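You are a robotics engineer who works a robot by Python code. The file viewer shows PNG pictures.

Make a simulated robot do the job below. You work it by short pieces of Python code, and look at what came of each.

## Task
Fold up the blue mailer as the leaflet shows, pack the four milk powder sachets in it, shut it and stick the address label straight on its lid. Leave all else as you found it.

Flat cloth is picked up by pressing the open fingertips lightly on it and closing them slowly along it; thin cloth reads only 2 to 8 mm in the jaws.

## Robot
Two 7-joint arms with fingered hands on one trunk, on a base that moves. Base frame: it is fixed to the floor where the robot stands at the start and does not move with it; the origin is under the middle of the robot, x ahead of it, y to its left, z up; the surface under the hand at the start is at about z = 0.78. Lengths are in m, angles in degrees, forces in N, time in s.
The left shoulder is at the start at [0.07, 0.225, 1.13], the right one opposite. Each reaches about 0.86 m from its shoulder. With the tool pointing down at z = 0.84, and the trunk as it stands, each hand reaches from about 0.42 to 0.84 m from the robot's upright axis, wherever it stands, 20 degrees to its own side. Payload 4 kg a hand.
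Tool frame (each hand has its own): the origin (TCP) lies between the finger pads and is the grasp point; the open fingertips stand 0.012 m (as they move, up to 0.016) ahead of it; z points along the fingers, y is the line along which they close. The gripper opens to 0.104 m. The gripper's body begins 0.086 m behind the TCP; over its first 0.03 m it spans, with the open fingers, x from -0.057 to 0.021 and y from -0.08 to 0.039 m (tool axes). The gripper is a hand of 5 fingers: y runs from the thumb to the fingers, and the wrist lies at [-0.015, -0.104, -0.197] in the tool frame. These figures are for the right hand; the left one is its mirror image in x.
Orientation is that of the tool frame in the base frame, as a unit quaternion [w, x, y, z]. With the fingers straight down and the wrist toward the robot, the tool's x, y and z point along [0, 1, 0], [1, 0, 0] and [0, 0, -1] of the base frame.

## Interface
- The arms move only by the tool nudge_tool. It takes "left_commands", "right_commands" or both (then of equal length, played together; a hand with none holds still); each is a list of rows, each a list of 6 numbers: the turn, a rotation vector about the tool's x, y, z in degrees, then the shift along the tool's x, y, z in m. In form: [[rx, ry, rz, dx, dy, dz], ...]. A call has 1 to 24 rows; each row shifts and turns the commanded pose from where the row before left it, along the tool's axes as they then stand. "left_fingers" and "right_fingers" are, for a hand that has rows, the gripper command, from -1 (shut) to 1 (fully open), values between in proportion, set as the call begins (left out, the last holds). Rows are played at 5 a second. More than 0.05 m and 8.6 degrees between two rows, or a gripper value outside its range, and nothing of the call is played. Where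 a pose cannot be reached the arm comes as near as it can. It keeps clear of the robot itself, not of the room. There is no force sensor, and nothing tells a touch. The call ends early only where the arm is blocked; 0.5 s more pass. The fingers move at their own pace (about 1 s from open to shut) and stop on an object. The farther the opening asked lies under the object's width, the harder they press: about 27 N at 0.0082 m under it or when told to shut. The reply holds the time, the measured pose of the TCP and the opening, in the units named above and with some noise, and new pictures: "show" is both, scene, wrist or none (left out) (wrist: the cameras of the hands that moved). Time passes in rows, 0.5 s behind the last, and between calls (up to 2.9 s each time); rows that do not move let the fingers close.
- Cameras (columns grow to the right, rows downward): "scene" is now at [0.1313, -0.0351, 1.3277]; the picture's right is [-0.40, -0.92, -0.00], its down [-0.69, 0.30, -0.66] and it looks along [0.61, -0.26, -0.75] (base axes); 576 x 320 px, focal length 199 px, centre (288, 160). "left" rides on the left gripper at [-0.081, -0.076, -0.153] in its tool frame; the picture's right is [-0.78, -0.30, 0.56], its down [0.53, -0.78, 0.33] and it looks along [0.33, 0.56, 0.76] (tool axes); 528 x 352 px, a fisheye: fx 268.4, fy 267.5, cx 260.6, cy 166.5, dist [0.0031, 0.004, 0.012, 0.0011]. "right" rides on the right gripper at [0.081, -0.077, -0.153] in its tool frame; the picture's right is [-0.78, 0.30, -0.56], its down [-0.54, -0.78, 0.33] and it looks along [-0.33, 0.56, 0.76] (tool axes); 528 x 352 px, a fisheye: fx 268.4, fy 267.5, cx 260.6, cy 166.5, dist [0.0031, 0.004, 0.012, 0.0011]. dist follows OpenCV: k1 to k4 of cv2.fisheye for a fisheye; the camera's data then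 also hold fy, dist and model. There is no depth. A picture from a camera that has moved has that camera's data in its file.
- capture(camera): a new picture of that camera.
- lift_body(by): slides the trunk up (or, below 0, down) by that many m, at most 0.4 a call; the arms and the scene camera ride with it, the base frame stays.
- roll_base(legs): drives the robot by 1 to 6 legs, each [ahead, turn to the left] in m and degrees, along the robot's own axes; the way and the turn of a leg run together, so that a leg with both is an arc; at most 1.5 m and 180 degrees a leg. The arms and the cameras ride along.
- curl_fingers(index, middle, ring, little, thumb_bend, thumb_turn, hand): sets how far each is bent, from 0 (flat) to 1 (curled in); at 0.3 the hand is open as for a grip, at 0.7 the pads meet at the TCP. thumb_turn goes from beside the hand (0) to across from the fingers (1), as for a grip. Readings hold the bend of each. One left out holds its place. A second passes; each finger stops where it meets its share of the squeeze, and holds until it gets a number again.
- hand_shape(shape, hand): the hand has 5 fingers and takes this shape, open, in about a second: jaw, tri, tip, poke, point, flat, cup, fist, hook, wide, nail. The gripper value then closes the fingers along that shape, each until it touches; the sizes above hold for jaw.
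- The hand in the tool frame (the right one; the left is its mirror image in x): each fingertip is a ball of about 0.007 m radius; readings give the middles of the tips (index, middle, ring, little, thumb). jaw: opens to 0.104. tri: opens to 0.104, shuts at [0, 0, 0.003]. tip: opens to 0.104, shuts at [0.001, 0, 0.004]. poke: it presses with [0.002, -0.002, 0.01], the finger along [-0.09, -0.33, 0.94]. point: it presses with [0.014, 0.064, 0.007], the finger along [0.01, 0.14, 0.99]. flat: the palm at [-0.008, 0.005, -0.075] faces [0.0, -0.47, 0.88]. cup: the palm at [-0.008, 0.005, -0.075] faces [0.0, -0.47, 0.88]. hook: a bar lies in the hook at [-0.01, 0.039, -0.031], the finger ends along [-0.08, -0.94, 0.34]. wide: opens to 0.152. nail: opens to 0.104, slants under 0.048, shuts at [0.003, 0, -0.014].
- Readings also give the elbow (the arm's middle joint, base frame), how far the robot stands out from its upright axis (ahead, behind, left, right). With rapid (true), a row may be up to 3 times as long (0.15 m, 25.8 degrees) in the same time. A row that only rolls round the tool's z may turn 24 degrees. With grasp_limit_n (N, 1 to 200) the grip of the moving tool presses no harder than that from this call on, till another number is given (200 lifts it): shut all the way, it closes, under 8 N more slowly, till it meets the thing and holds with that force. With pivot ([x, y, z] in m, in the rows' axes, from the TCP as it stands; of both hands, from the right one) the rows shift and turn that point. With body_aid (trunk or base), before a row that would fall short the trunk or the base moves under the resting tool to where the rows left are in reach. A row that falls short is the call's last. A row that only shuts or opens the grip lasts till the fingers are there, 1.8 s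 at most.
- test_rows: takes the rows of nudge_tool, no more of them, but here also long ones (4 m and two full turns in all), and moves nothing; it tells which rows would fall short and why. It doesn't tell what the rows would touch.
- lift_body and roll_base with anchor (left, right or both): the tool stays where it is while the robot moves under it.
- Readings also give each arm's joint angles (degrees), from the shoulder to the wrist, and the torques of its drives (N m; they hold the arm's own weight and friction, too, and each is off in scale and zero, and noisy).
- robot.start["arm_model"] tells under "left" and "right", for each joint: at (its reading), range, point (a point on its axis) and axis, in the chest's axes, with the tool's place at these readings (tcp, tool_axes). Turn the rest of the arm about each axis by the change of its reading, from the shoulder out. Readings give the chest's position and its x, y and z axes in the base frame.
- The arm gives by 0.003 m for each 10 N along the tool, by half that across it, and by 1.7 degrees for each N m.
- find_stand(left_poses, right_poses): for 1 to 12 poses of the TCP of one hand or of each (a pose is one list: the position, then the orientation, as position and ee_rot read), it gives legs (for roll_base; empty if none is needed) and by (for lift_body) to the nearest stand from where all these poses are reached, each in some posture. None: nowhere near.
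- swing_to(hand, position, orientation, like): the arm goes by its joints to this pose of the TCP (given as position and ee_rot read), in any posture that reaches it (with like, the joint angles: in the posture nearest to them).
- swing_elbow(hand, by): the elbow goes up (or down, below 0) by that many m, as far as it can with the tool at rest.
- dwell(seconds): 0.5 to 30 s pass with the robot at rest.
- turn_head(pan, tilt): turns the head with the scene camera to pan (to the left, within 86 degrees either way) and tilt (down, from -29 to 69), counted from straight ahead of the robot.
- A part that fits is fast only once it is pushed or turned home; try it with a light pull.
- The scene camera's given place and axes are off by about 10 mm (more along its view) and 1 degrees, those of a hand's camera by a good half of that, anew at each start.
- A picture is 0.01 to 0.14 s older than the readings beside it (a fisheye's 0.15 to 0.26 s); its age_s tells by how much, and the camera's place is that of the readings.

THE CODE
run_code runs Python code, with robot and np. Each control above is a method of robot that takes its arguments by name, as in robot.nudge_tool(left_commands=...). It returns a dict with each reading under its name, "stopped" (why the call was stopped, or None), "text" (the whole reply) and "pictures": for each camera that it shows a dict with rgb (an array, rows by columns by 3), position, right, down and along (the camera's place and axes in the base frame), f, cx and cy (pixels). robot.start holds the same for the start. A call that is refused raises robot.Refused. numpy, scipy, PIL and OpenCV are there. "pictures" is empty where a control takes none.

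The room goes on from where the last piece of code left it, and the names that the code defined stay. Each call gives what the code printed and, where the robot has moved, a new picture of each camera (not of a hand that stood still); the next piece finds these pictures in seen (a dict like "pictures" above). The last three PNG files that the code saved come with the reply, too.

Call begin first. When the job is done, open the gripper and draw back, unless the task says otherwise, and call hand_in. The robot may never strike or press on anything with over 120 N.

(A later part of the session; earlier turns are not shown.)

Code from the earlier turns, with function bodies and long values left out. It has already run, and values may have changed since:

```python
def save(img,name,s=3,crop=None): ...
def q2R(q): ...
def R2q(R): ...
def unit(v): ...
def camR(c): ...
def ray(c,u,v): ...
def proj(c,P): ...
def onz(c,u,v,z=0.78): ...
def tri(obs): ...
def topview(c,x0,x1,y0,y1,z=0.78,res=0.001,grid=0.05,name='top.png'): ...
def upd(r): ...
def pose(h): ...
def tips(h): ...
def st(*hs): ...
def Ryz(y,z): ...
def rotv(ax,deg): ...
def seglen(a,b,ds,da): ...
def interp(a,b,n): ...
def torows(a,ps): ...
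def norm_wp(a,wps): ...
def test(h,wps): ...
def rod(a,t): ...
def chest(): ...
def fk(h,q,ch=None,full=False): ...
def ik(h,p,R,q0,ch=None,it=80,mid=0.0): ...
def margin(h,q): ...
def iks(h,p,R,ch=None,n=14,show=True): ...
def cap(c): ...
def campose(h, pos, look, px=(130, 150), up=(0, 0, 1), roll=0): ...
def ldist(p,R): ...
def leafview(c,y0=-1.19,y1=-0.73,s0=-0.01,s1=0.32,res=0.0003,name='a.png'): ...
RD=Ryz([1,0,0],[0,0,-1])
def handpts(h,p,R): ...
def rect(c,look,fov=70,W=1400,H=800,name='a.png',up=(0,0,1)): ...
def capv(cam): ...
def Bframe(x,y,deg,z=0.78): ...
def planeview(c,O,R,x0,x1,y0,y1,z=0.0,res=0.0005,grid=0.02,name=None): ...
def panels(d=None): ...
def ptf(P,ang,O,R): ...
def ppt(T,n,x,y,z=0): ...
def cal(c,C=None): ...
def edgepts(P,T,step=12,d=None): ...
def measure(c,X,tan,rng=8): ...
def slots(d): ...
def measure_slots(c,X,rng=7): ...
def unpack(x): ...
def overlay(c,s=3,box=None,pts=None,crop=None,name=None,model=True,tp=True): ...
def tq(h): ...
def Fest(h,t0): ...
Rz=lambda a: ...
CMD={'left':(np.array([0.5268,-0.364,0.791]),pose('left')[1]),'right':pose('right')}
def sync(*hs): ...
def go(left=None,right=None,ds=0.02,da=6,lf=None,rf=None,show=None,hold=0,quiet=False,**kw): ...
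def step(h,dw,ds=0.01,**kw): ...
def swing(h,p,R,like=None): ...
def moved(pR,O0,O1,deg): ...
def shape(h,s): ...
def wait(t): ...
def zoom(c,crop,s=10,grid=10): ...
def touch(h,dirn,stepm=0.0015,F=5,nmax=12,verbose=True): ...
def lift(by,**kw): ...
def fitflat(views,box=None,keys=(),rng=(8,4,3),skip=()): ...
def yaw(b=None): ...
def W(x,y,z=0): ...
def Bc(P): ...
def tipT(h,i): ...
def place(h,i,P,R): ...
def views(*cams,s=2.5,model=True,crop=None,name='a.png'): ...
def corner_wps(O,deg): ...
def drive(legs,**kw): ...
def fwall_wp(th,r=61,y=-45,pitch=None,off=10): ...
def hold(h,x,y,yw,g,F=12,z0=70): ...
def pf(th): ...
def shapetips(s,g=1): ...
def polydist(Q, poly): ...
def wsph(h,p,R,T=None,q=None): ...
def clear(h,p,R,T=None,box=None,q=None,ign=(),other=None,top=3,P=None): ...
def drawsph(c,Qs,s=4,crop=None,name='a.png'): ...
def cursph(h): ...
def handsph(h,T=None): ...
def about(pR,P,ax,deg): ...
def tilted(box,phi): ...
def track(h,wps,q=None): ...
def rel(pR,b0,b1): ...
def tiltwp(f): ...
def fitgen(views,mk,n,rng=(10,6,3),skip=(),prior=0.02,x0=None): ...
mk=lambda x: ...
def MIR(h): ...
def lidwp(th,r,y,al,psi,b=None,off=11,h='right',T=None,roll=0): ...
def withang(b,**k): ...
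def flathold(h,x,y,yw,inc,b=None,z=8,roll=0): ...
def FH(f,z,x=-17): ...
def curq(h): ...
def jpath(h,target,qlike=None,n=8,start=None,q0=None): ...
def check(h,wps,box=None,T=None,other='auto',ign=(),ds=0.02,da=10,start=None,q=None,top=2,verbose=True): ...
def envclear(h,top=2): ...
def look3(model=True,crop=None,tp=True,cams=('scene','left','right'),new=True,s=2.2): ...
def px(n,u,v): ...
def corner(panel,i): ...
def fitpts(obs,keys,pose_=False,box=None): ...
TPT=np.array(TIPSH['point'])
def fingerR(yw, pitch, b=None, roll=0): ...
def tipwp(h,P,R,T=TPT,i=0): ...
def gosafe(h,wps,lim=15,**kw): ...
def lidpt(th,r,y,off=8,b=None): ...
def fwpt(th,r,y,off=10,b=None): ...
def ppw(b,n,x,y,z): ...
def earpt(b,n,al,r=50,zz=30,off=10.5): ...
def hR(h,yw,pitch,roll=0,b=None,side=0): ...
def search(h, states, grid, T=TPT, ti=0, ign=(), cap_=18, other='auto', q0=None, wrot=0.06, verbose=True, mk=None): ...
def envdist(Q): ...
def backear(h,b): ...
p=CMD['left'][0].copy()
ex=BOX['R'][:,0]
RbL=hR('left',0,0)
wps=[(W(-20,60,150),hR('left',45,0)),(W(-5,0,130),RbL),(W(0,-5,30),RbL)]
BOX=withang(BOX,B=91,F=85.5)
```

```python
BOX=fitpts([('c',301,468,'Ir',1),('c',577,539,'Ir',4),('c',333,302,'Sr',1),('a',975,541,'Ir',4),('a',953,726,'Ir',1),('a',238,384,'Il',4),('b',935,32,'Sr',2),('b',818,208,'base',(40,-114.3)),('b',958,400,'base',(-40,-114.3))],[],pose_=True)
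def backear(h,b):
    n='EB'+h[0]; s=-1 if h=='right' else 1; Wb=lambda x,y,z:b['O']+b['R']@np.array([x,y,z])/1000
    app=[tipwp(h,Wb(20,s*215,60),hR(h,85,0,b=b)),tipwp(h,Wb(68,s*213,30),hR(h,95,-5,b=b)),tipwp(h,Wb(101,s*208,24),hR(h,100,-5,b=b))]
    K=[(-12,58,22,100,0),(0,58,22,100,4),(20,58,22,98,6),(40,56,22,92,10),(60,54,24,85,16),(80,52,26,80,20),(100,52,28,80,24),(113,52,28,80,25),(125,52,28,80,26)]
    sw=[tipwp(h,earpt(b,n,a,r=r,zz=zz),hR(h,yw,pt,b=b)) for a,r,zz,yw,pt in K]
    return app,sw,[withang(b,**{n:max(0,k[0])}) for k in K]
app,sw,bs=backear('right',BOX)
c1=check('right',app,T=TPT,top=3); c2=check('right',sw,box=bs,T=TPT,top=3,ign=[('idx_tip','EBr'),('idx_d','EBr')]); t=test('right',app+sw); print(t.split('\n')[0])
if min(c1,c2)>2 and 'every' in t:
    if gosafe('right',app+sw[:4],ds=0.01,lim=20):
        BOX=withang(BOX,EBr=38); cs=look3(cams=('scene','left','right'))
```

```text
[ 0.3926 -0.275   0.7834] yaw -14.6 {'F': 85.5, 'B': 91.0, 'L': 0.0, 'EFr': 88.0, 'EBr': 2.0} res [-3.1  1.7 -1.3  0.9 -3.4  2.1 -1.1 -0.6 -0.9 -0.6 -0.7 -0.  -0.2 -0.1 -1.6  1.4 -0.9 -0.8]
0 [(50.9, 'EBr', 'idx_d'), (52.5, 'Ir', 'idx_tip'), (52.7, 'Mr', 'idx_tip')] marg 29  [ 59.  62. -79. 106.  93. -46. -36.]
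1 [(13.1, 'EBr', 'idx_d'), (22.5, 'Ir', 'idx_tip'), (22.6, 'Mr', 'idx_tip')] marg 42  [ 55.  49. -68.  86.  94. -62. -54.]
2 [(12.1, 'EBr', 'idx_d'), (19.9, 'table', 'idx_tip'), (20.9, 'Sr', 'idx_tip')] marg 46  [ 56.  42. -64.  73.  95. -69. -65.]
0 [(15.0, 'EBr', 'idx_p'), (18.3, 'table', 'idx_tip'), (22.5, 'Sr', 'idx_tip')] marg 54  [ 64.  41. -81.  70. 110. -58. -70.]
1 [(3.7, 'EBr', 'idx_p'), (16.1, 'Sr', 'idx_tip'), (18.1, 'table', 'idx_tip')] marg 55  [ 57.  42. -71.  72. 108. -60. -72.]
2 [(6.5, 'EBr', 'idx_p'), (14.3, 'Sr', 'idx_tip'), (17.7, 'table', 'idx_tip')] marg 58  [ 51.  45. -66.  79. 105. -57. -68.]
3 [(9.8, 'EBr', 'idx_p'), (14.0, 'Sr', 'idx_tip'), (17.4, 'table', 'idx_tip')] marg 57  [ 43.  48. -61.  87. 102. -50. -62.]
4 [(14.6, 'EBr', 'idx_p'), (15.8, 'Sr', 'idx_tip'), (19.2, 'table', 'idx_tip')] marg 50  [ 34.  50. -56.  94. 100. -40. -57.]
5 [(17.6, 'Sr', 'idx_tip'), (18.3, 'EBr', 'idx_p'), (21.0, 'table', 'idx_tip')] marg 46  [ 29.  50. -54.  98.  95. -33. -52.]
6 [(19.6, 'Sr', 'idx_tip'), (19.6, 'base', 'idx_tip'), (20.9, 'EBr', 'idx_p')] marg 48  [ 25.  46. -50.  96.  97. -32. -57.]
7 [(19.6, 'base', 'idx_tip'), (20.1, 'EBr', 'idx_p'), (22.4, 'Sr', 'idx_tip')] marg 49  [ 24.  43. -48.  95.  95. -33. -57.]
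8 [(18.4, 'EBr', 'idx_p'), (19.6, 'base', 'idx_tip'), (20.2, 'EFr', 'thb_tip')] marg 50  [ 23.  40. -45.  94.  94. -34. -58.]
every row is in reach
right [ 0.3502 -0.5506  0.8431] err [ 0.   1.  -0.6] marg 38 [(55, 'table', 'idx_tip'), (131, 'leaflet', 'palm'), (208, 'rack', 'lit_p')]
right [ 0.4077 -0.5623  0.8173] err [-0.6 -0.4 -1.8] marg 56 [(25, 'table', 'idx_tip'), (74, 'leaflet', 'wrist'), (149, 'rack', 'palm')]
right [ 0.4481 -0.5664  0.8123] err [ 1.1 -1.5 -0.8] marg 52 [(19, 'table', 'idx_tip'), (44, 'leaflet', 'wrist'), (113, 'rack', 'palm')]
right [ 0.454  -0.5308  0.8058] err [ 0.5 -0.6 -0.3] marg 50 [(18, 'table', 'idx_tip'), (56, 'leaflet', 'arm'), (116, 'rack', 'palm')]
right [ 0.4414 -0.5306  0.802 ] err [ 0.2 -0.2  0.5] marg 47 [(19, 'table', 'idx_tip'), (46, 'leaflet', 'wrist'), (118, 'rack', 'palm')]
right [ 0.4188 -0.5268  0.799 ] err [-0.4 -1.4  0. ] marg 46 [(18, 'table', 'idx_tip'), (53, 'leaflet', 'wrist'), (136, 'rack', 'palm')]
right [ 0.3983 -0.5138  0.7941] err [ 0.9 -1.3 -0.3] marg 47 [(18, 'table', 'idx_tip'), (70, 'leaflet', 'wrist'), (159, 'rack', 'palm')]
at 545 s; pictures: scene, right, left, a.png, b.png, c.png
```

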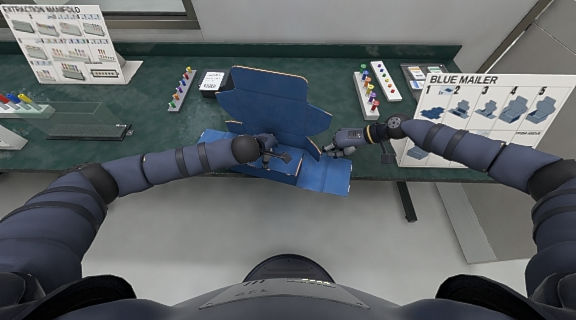

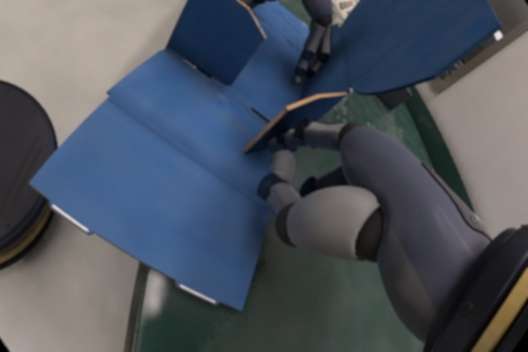

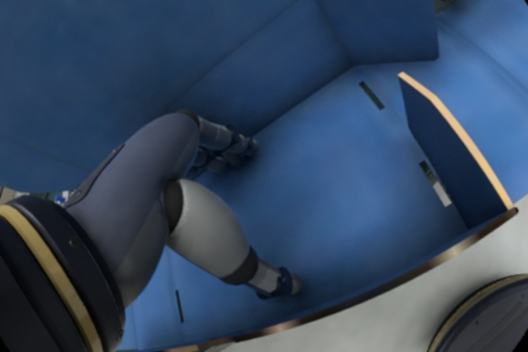

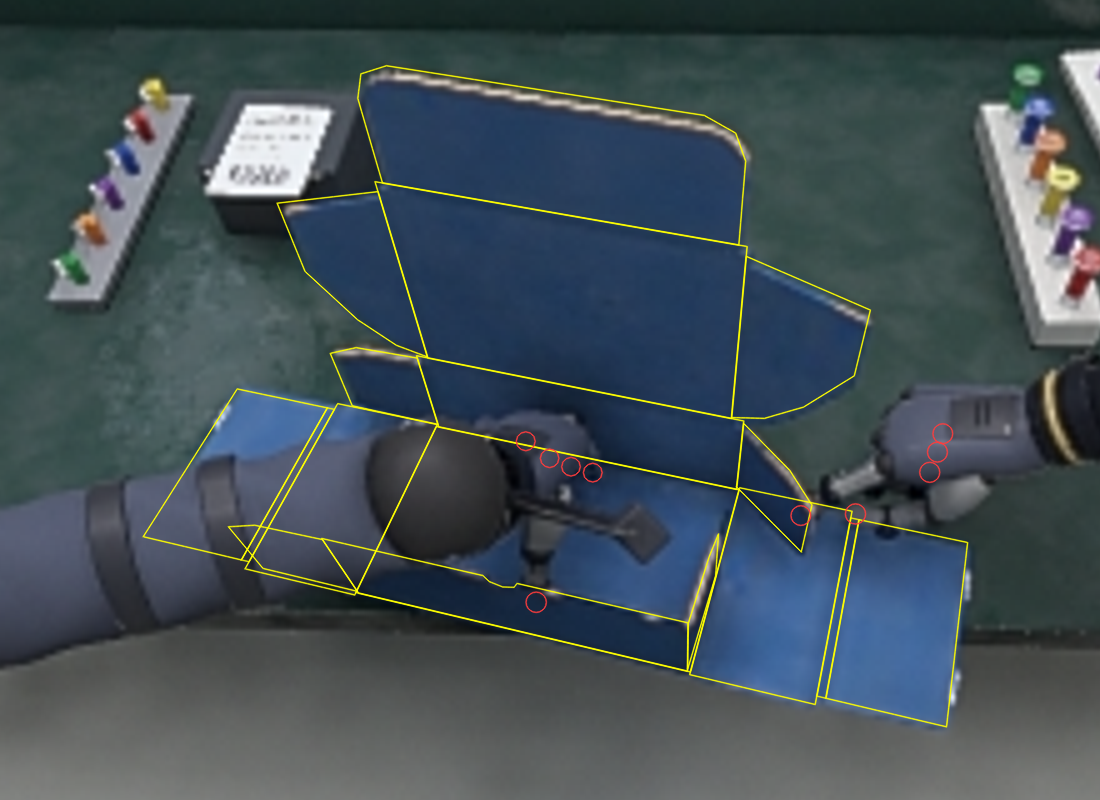

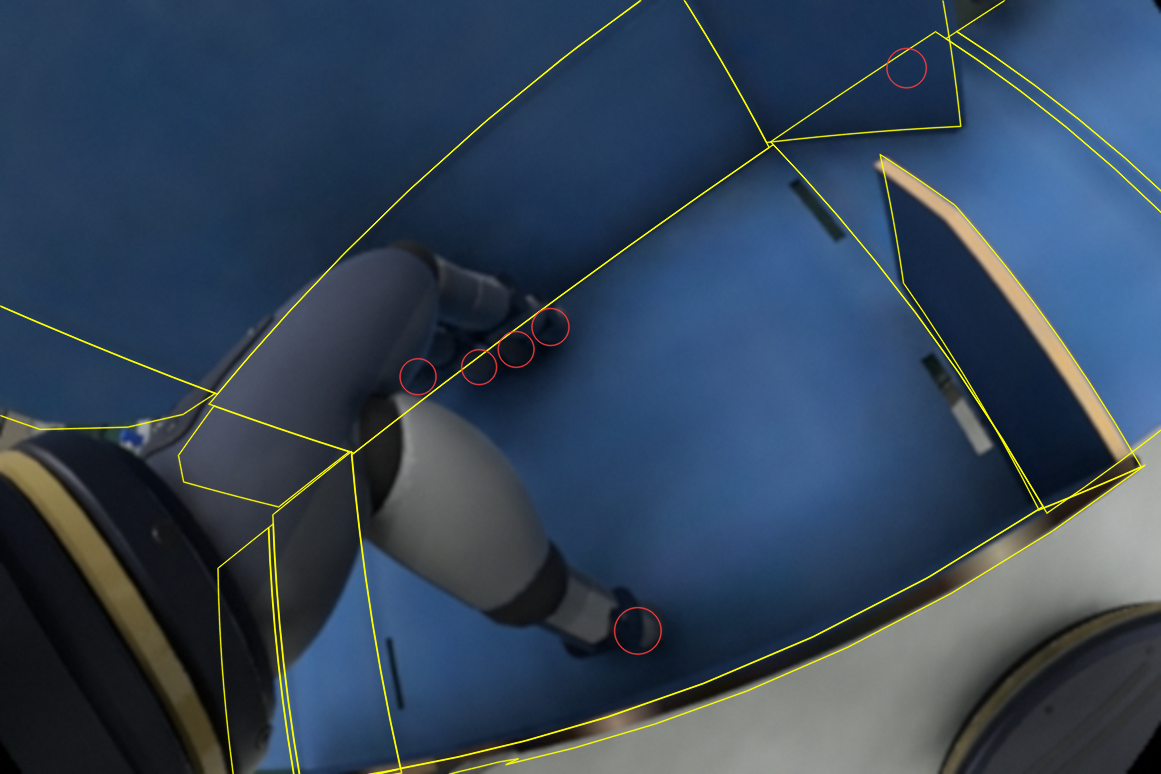

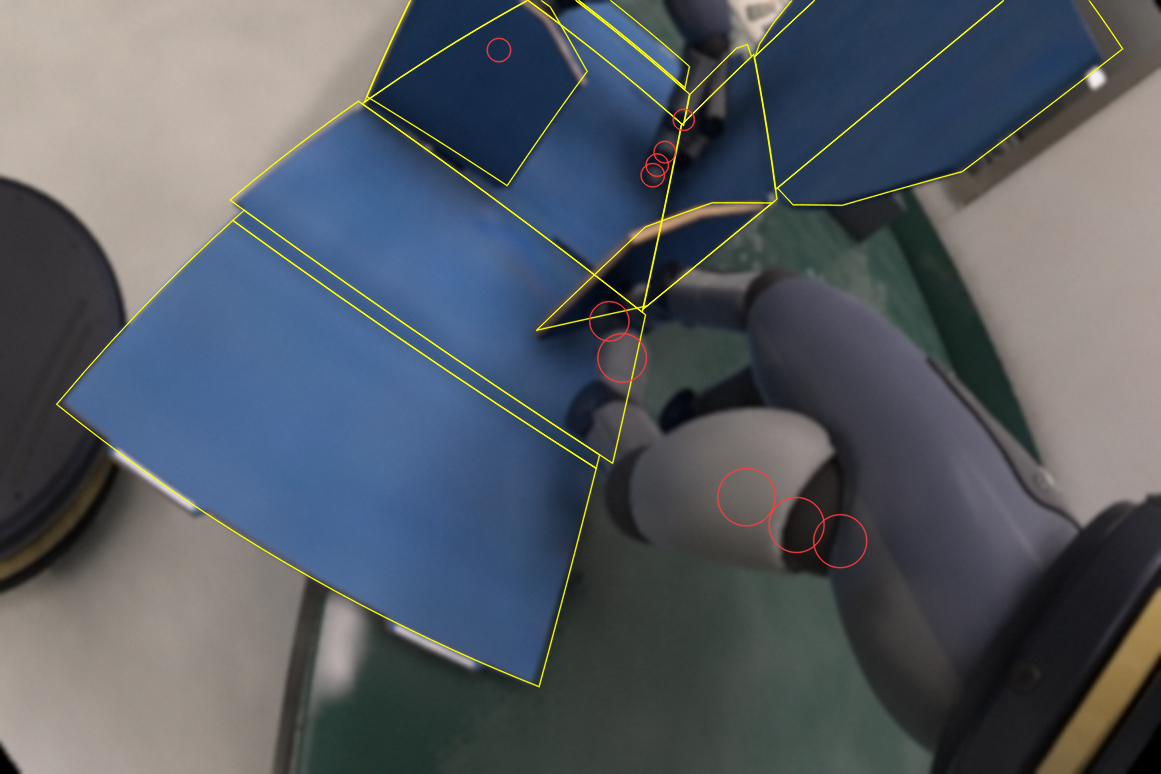

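```python
go(right=sw[4:],ds=0.008,hold=9); print(envclear('right'))
c1=capv('left'); overlay(c1,s=2.2,name='c.png',box=withang(BOX,EBr=125))
go(right=sw[3:-1][::-1],ds=0.015,hold=1)
BOX=withang(BOX,EBr=88); cs=look3(cams=('scene','left'))
```

```text
right at [ 0.3845 -0.4331  0.7822] err mm [ 0.2 -0.5 -1.3] deg 0.2 w 0.0 marg 40
[(22, 'table', 'idx_tip'), (120, 'leaflet', 'wrist')]
right at [ 0.3983 -0.5125  0.7937] err mm [ 0.9  0.  -0.7] deg 0.3 w 0.0 marg 46
at 555 s; pictures: scene, right, c.png, a.png, b.png
```

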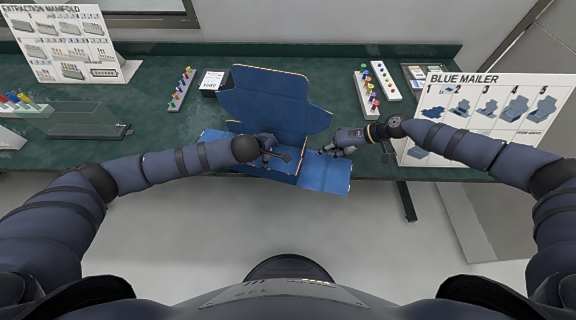

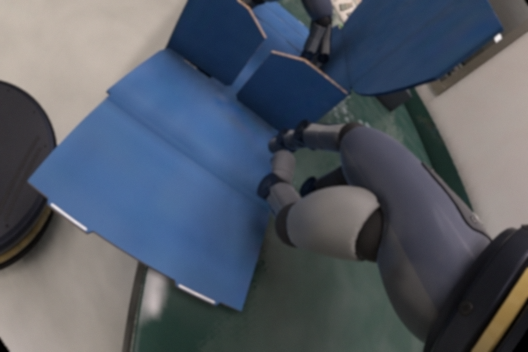

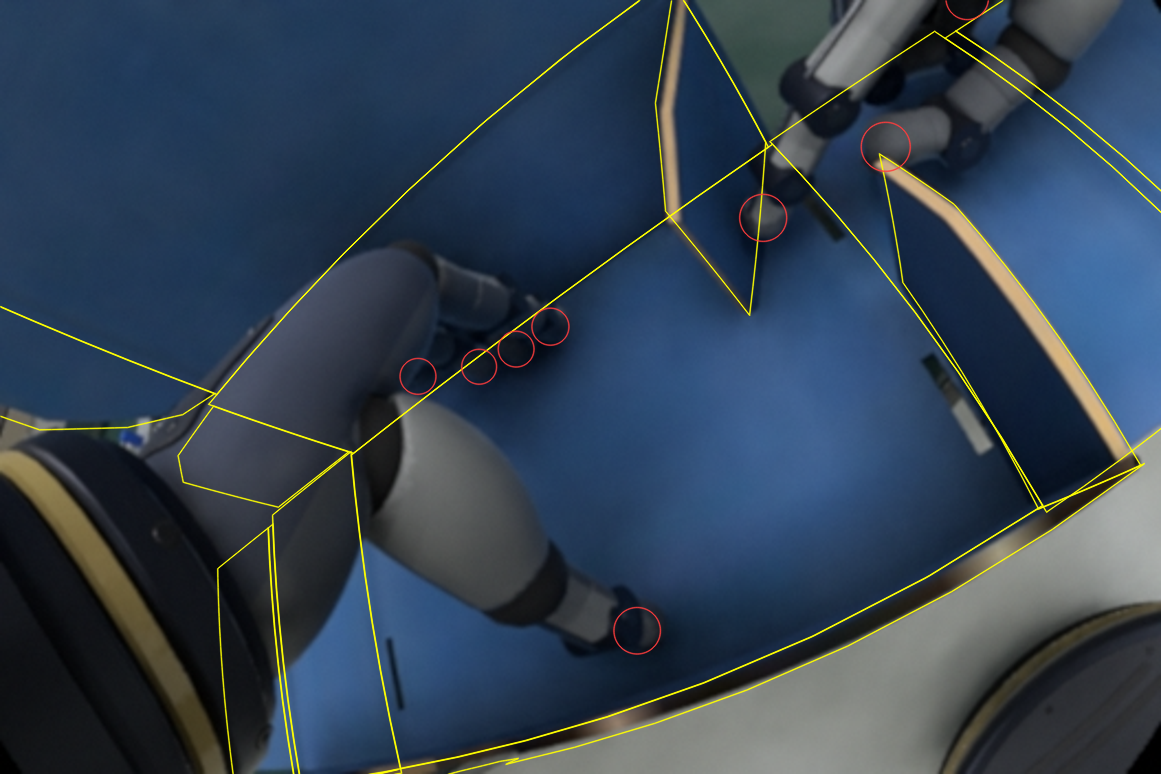

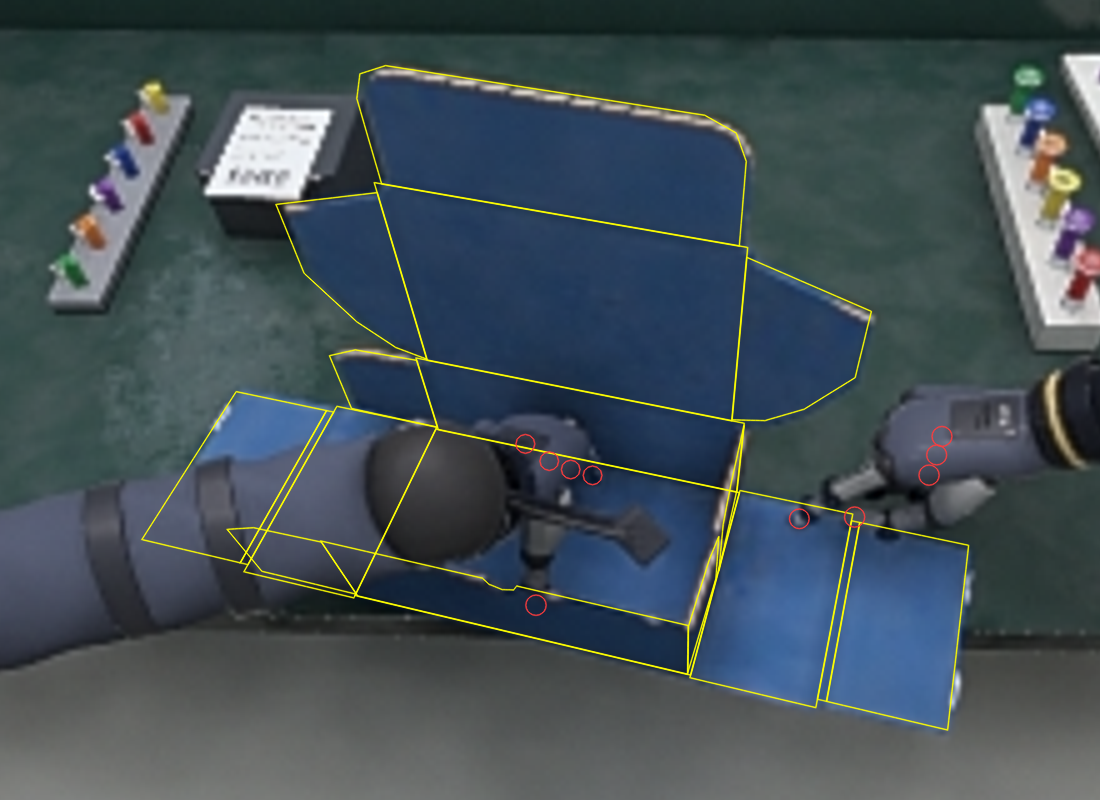

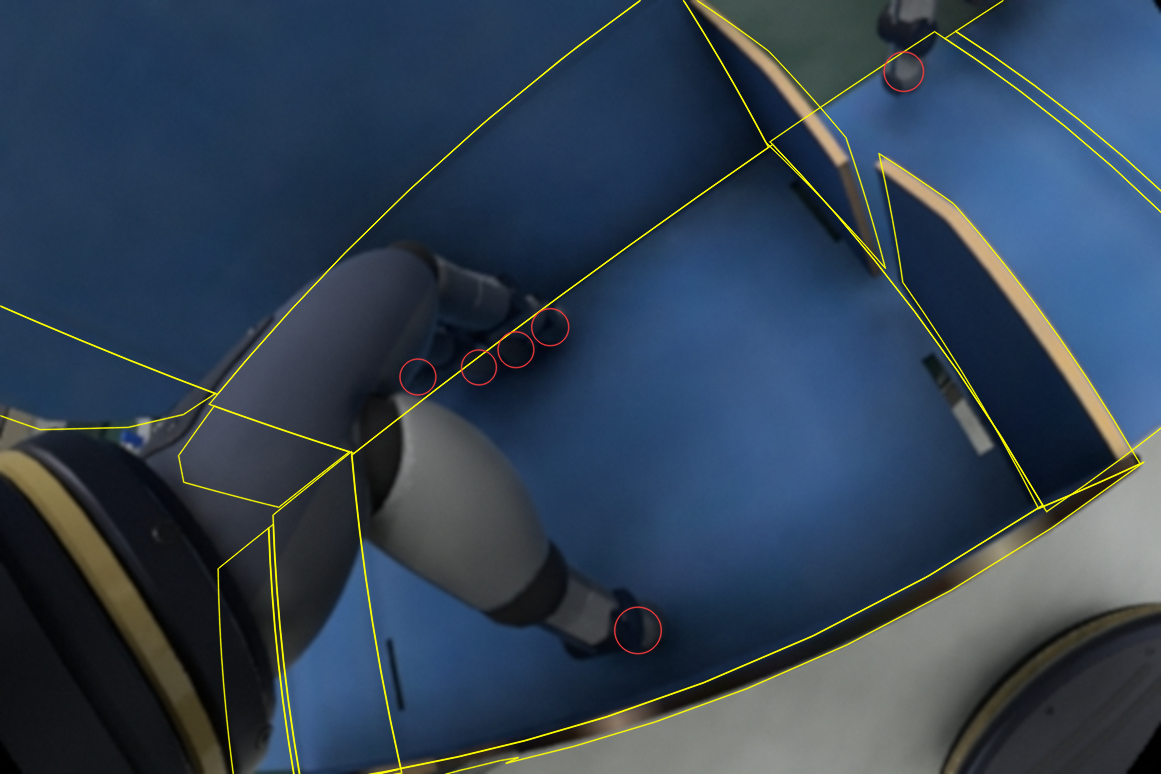

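```python
BOX=withang(BOX,EBr=90,EFr=89)
def unhold(h,z=135):
    p,R=CMD[h]; b=Bc(pose(h)[0])
    go(**{h:[(np.r_[p[:2],0.803],None)]},ds=0.01,quiet=True)
    go(**{h:[(W(b[0]-6,b[1],24),None)],h[0]+'f':0.3},hold=3,quiet=True)
    go(**{h:[(W(-12,b[1],z),None)]},ds=0.02,hold=1); sync(h)
unhold('left')
wl=[(W(-40,120,170),hR('left',30,0)),(np.array([0.36,0.0,0.98]),Rz(-60)@RD)]
if check('left',wl,top=1)>10: go(left=wl,ds=0.025)
wr=[tipwp('right',W(30,-230,70),hR('right',80,0)),(W(-40,-230,170),hR('right',40,0))]
if check('right',wr,top=1)>10: go(right=wr,ds=0.025)
shape('right','tri'); go(right=[None],rf=-0.2,hold=4,quiet=True); shape('left','point')
gA=(W(-81,-25,55),BOX['R']@RD); Bt=dict(O=np.array([0.392,-0.32,0.7834]),R=Rz(13),ang=BOX['ang'])
def boxlerp(b0,b1,t): return dict(O=b0['O']+(b1['O']-b0['O'])*t,R=Rz(yaw(b0)+(yaw(b1)-yaw(b0))*t),ang=b0['ang'])
wr=[(gA[0]+[0,0,0.08],gA[1]),gA]; check('right',wr,top=2)
print(test('right',wr+[rel(gA,BOX,boxlerp(BOX,Bt,t)) for t in (0.5,1)]))
```

```text
left at [ 0.3795 -0.2768  0.9199] err mm [-0.1  0.8  1.5] deg 0.2 w 0.0692 marg 25
0 [(20.2, 'L', 'mid_p')] marg 24  [ 65.  62. -69. 115.  75. -57.   7.]
1 [(51.2, 'Dl', 'rng_p')] marg 30  [ 55.  77. -54. 103. 108. -65. -42.]
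left at [0.3583 0.0016 0.9793] err mm [-1.7  1.6 -0.7] deg 0.1 w 0.0692 marg 41
0 [(24.0, 'Sr', 'idx_tip')] marg 36  [ 51.  65. -69. 108.  89. -48. -31.]
1 [(51.5, 'Dr', 'idx_d')] marg 4  [ 57.  58. -65. 140.  47. -77.  52.]
right at [ 0.2995 -0.4875  0.9521] err mm [ 3.7 -0.1 -1.3] deg 0.4 w 0.0 marg 5
0 [(49.3, 'F', 'thb_tip'), (58.5, 'EFr', 'mid_tip')] marg 5  [  90.    1. -106.  110.   54.  -97.  126.]
1 [(12.8, 'F', 'rng_d'), (43.7, 'base', 'mid_tip')] marg 17  [  74.    2. -106.  104.   38.  -98.  122.]
every row is in reach
right fingertips at the last pose, as now bent (base frame): [[0.343, -0.347, 0.835], [0.346, -0.365, 0.835], [0.316, -0.389, 0.894], [0.318, -0.399, 0.9], [0.289, -0.369, 0.836]]
at 572 s; pictures: scene, right, left
```

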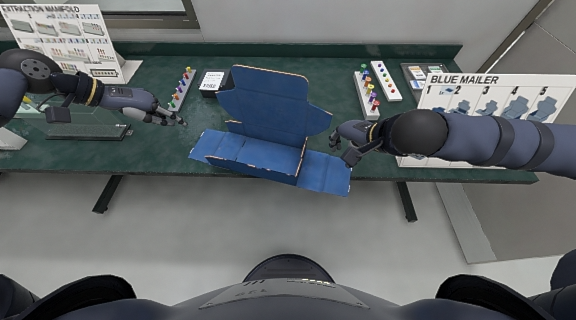

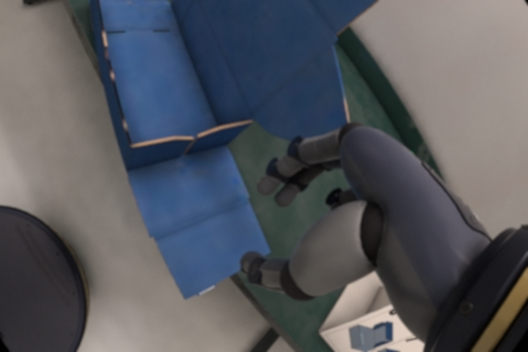

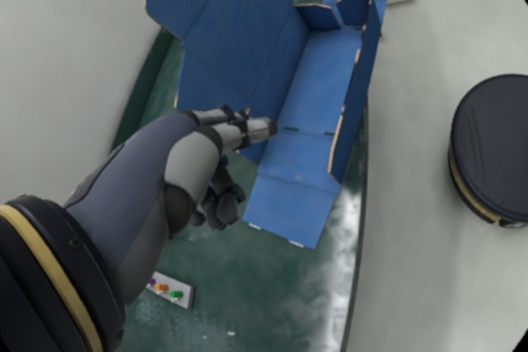

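```python
sync(); EARS=('F','EFl','EFr','EBl','EBr')
cs=views('scene','left','right'); BOX=fitflat(cs,keys=['B'],skip=EARS)
gA=(W(-80,-25,55),BOX['R']@RD)
go(right=[(gA[0]+[0,0,0.08],gA[1])],hold=1); sync('right'); go(right=[gA],hold=1)
go(right=[None],rf=-1,hold=5,grasp_limit_n=15); print(Bc(tips('right'))[[0,1,4]])
Bt['ang']=BOX['ang']
go(right=[rel(gA,BOX,boxlerp(BOX,Bt,t)) for t in (0.25,0.5,0.75,1)],ds=0.006,da=1.5,hold=2)
go(right=[None],rf=-0.2,hold=3,quiet=True); step('right',[0,0,0.09],ds=0.02)
BOX=Bt; cs=views('scene','left','right'); BOX=fitflat(cs,keys=['B'],skip=EARS); cs=look3()
```

```text
fit [ 0.3946 -0.2773  0.7834] yaw -15.0 {'F': 85.5, 'B': 91.1, 'L': 0.0, 'EFr': 89.0, 'EBr': 90.0} n [29, 16, 14] med 0.30
right at [ 0.3086 -0.2812  0.9171] err mm [-2.3 -0.5 -1.3] deg 0.4 w 0.0416 marg 9
right at [ 0.3122 -0.2795  0.8377] err mm [ 1.3  1.2 -0.7] deg 0.1 w 0.0416 marg 16
right at [ 0.3122 -0.2796  0.838 ] err mm [ 1.3  1.1 -0.4] deg 0.2 w 0.0004 marg 15
[[-74.3 -14.8  51. ]
 [-74.9 -32.2  50.9]
 [-88.3 -23.3  52.2]]
right at [ 0.3204 -0.3609  0.8407] err mm [0.7 1.5 2.3] deg 0.3 w 0.0 marg 24
right at [ 0.32   -0.3619  0.9296] err mm [0.3 0.5 1.2] deg 0.3 w 0.0415 marg 18
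fit [ 0.39   -0.3238  0.7834] yaw 11.0 {'F': 85.5, 'B': 91.6, 'L': 0.0, 'EFr': 89.0, 'EBr': 90.0} n [25, 19, 16] med 0.26
at 588 s; pictures: scene, right, a.png, b.png, c.png
```

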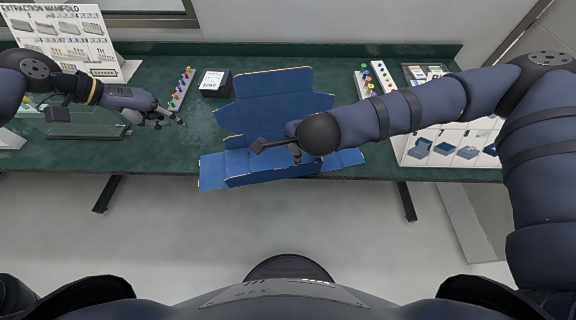

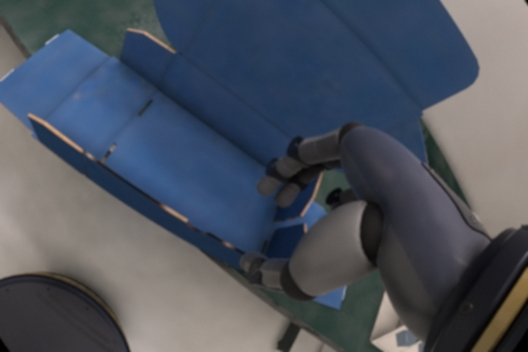

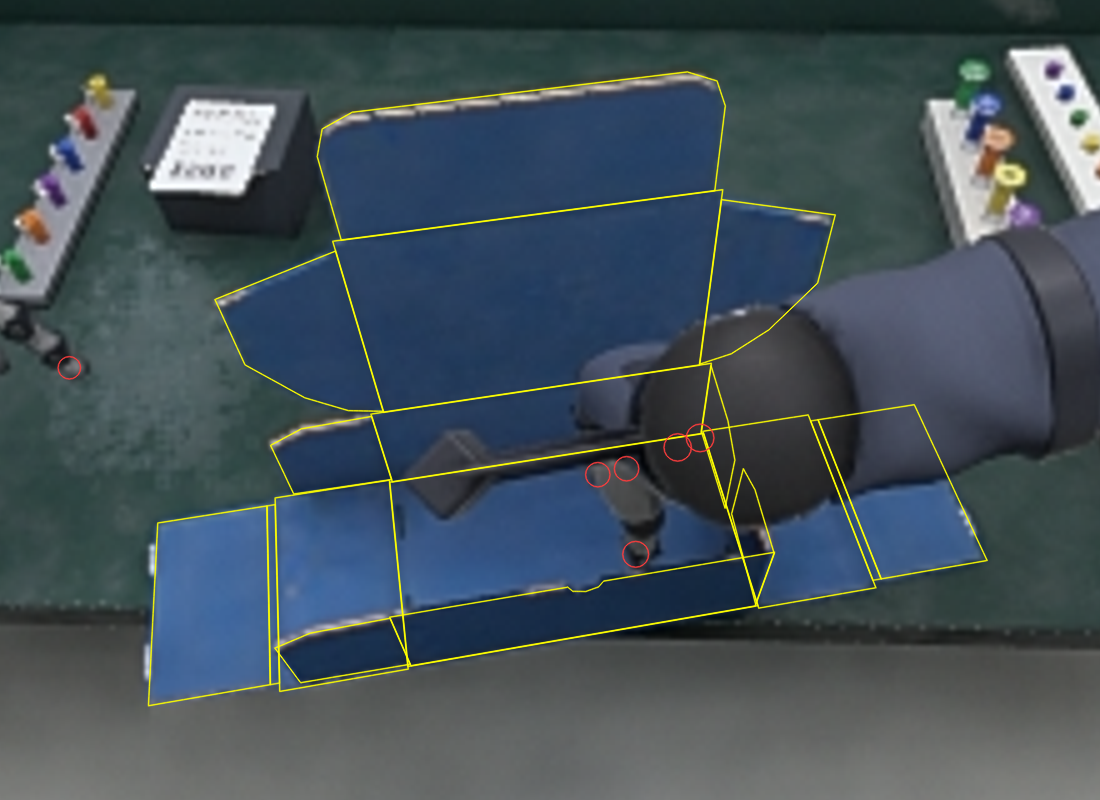

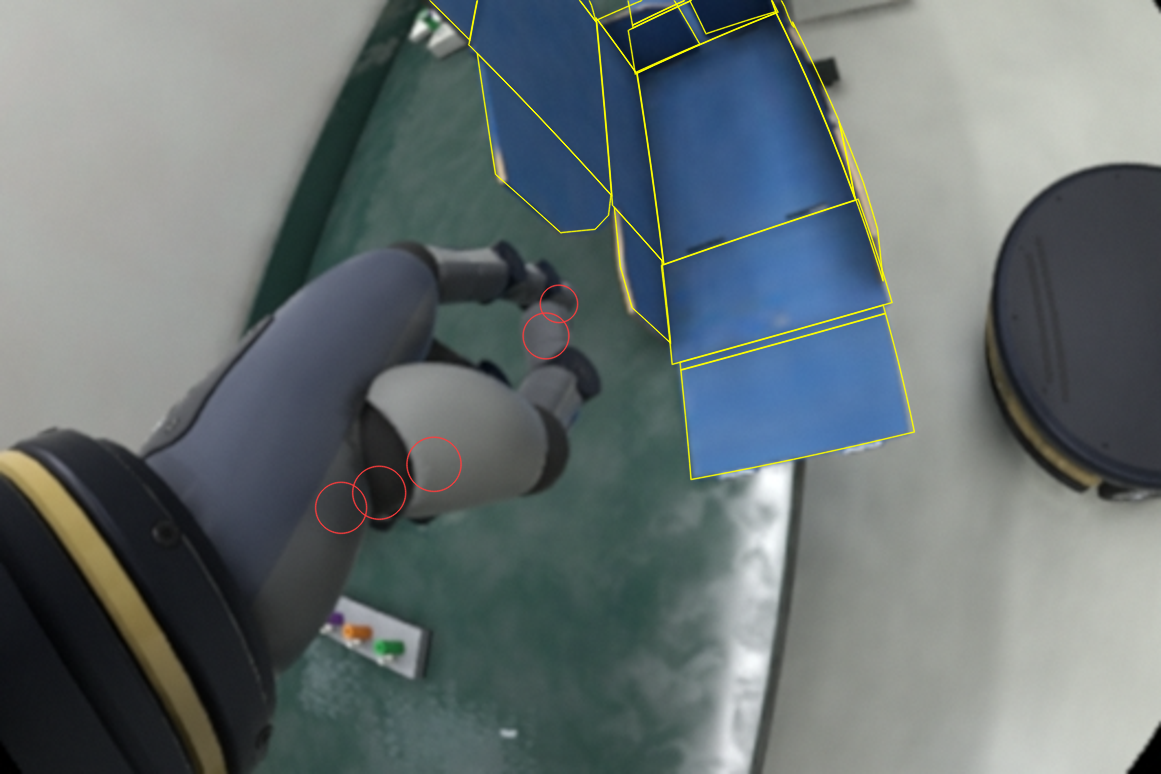

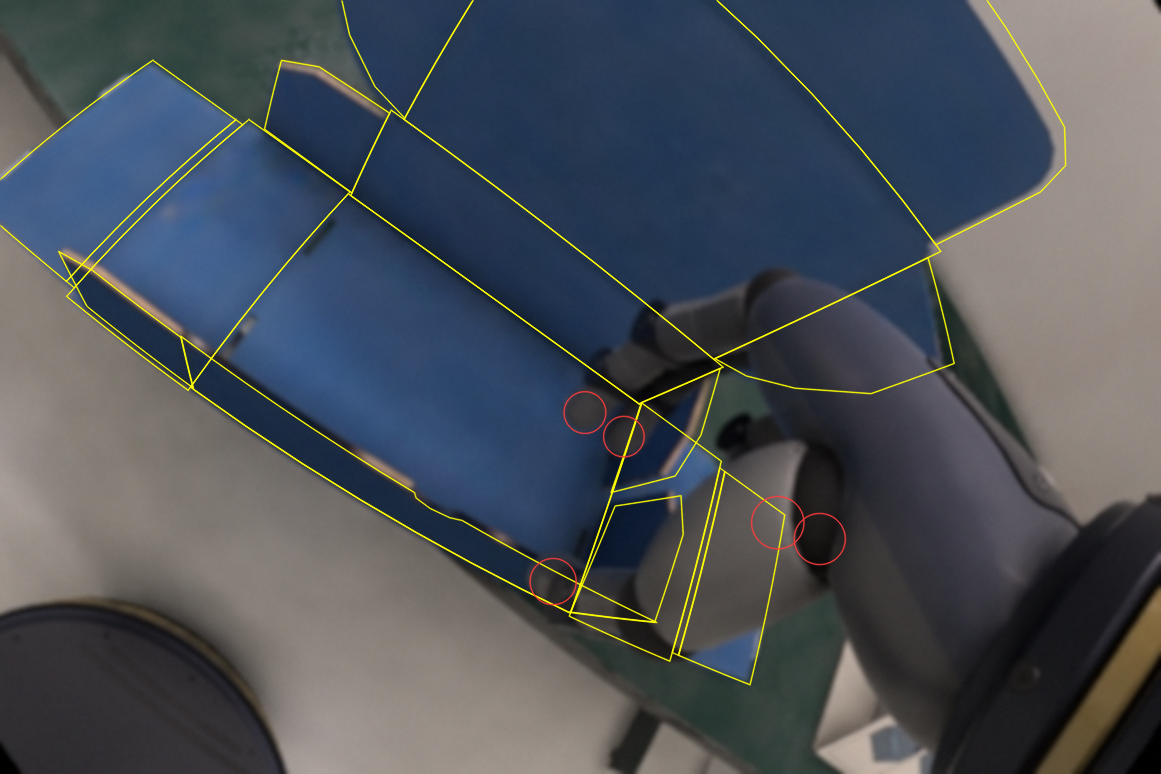

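```python
BOX=withang(BOX,F=87)
def brace(h,y,x=2,F=13,yw=0):
    R=hR(h,yw,0)
    wps=[(W(-8,y,135),R),(W(-3,y,30),R)]
    t=test(h,wps+[(W(x,y,8),R)]); c=check(h,wps,top=2)
    if c<2 or 'every' not in t: print('NOT DONE',t); return
    go(**{h:wps},ds=0.02,hold=1)
    if np.linalg.norm(pose(h)[0]-CMD[h][0])>0.002: sync(h)
    go(**{h:[(W(-3,y,17),R)],h[0]+'f':1},hold=5,quiet=True); t0=tq(h)
    go(**{h:[(W(x,y,14),R)]},ds=0.003,hold=1,quiet=True)
    touch(h,[0,0,-1],0.003,F=F,nmax=6,verbose=False); print(Fest(h,t0).round(1),Bc(tips(h))[[0,1,4]].ravel()); return t0
step('right',[0,0,0.02]); shape('right','jaw'); go(right=[None],rf=0.3,hold=4,quiet=True); wait(0.5)
t0R=brace('right',5)
cs=views('scene','left','right'); BOX=fitflat(cs,keys=['B'],skip=EARS)
app,sw,bs=backear('left',BOX)
c1=check('left',app,T=TPT,top=3); c2=check('left',sw,box=bs,T=TPT,top=3,ign=[('idx_tip','EBl'),('idx_d','EBl')]); t=test('left',app+sw); print(t.split('\n')[0])
cs=look3(cams=('scene','right'))
```

```text
right at [ 0.3203 -0.3607  0.9497] err mm [0.6 1.7 1.3] deg 0.4 w 0.0415 marg 17
0 [(10.8, 'L', 'mid_p'), (38.2, 'T', 'mid_p')] marg 20  [ 79.  20. -94. 110.  41. -81.  84.]
1 [(8.8, 'B', 'mid_p'), (9.1, 'L', 'mid_p')] marg 35  [ 59.  19. -88. 101.  24. -77.  77.]
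right at [ 0.3866 -0.3197  0.8156] err mm [ 0.5 -0.2  2.2] deg 0.2 w 0.0687 marg 37
[-2.6 -2.4 15.1] [ 61.2  11.8   8.4  60.8  -4.8   7.3 -57.2   6.8   6.4]
fit [ 0.3909 -0.3241  0.7834] yaw 10.8 {'F': 87.0, 'B': 91.5, 'L': 0.0, 'EFr': 89.0, 'EBr': 90.0} n [23, 20, 1] med 0.24
0 [(52.5, 'EBl', 'idx_d'), (52.5, 'Il', 'idx_tip'), (52.7, 'Ml', 'idx_tip')] marg 43  [ 41.  63. -52.  92. 101. -62. -61.]
1 [(13.5, 'EBl', 'idx_d'), (22.5, 'Il', 'idx_tip'), (22.6, 'Ml', 'idx_tip')] marg 41  [ 49.  48. -54.  72.  96. -74. -74.]
2 [(11.4, 'EBl', 'idx_d'), (19.9, 'table', 'idx_tip'), (20.9, 'Sl', 'idx_tip')] marg 36  [ 56.  40. -56.  55.  95. -79. -85.]
0 [(15.4, 'EBl', 'idx_p'), (18.5, 'table', 'idx_tip'), (22.5, 'Sl', 'idx_tip')] marg 41  [ 58.  39. -64.  54. 105. -74. -87.]
1 [(4.1, 'EBl', 'idx_p'), (16.1, 'Sl', 'idx_tip'), (18.2, 'table', 'idx_tip')] marg 39  [ 54.  40. -58.  55. 106. -76. -89.]
2 [(6.8, 'EBl', 'idx_p'), (14.2, 'Sl', 'idx_tip'), (17.6, 'table', 'idx_tip')] marg 42  [ 48.  43. -53.  63. 105. -73. -86.]
3 [(10.1, 'EBl', 'idx_p'), (13.7, 'Sl', 'idx_tip'), (17.1, 'table', 'idx_tip')] marg 48  [ 39.  47. -47.  72. 106. -67. -80.]
4 [(14.8, 'EBl', 'idx_p'), (15.4, 'Sl', 'idx_tip'), (18.8, 'table', 'idx_tip')] marg 56  [ 28.  48. -39.  80. 107. -59. -77.]
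5 [(17.2, 'Sl', 'idx_tip'), (18.4, 'EBl', 'idx_p'), (20.6, 'table', 'idx_tip')] marg 59  [ 20.  47. -33.  85. 105. -54. -74.]
6 [(19.1, 'Sl', 'idx_tip'), (19.1, 'base', 'idx_tip'), (20.8, 'EBl', 'idx_p')] marg 59  [ 17.  43. -28.  85. 104. -55. -76.]
7 [(19.1, 'base', 'idx_tip'), (20.0, 'EBl', 'idx_p'), (21.9, 'Sl', 'idx_tip')] marg 58  [ 16.  40. -25.  84. 102. -57. -76.]
8 [(18.2, 'EBl', 'idx_p'), (19.2, 'base', 'idx_tip'), (21.6, 'Dl', 'rng_p')] marg 57  [ 16.  37. -23.  83. 100. -58. -76.]
every row is in reach
at 599 s; pictures: scene, right, a.png, b.png
```

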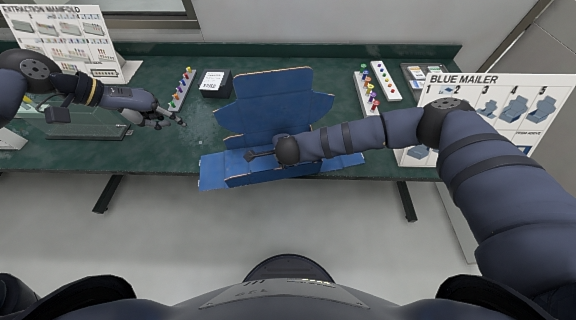

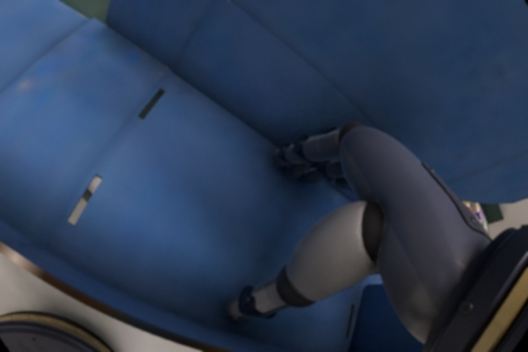

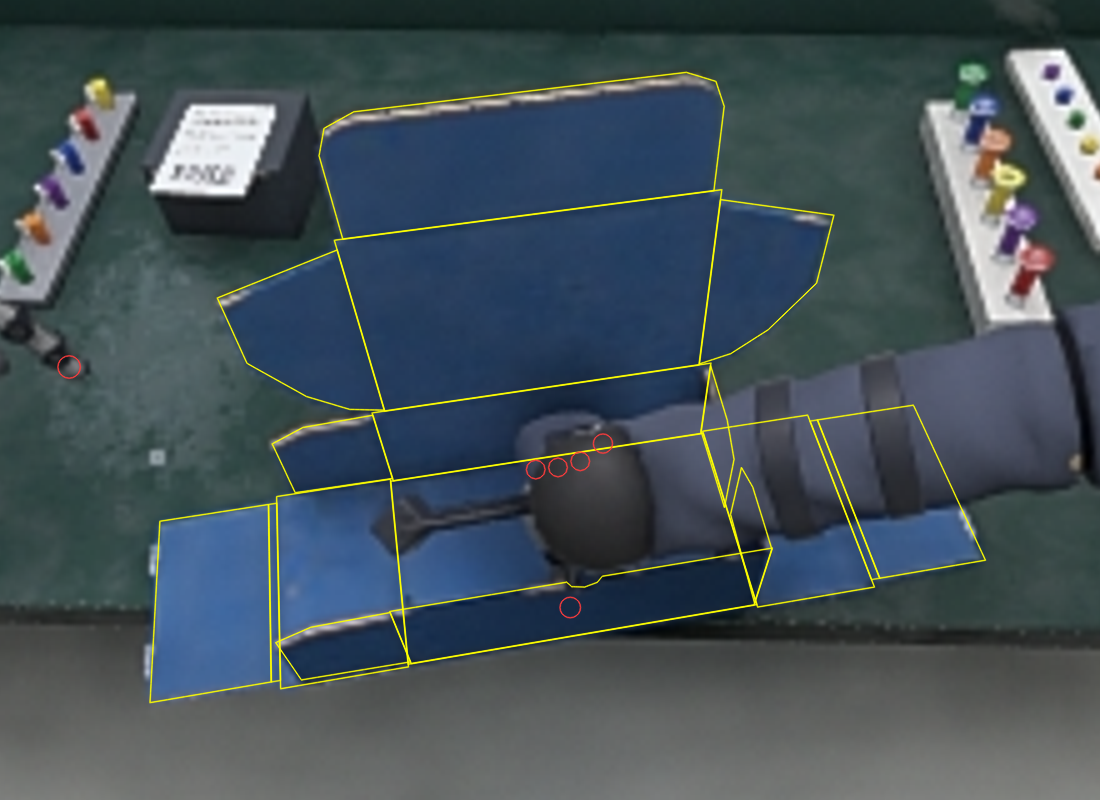

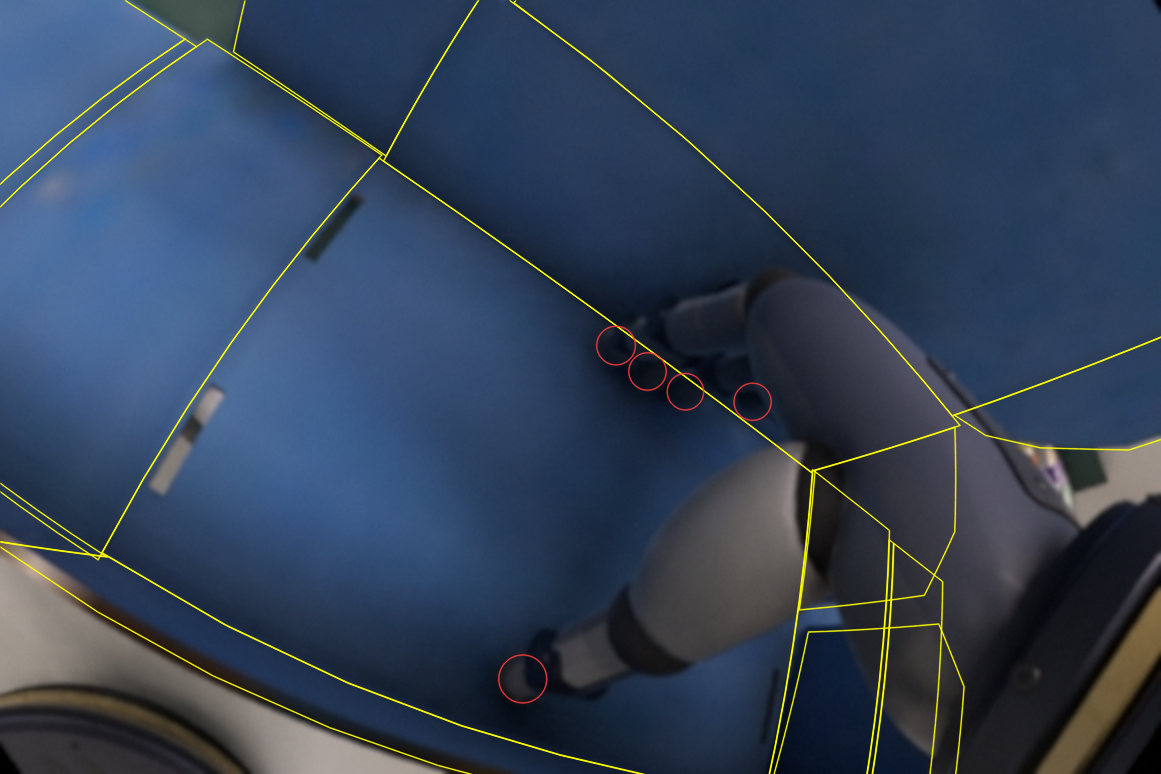

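```python
st()
print(BOX['O'],yaw(),BOX['ang'])
look3()
print([np.round(w[0],3) for w in app],[np.round(w[0],3) for w in sw])
import inspect
```

```text
left p [0.3567 0.0008 0.982 ] y [ 0.5  -0.86 -0.  ] z [-0.  0. -1.] w 0.0001 q [61.7, 78.5, -62.2, 102.9, 109.0, -62.7, -43.2] elb [0.0241, 0.1988, 1.1731]
right p [ 0.3913 -0.3173  0.7929] y [0.98 0.18 0.03] z [ 0.03 -0.   -1.  ] w 0.0969 q [74.1, 14.8, -110.6, 96.7, 28.8, -66.4, 95.0] elb [0.2668, -0.6335, 1.1033]
[ 0.3909 -0.3241  0.7834] 10.844857452284362 {'F': 87, 'B': np.float64(91.54160844293534), 'L': 0, 'EFr': 89, 'EBr': 90}
[array([ 0.367, -0.045,  0.844]), array([ 0.425, -0.039,  0.819]), array([ 0.464, -0.038,  0.813])] [array([ 0.468, -0.074,  0.806]), array([ 0.456, -0.072,  0.802]), array([ 0.434, -0.076,  0.799]), array([ 0.411, -0.087,  0.794]), array([ 0.393, -0.105,  0.789]), array([ 0.383, -0.124,  0.787]), array([ 0.384, -0.144,  0.785]), array([ 0.387, -0.156,  0.784]), array([ 0.393, -0.166,  0.783])]
at 599 s; pictures: a.png, b.png, c.png
```

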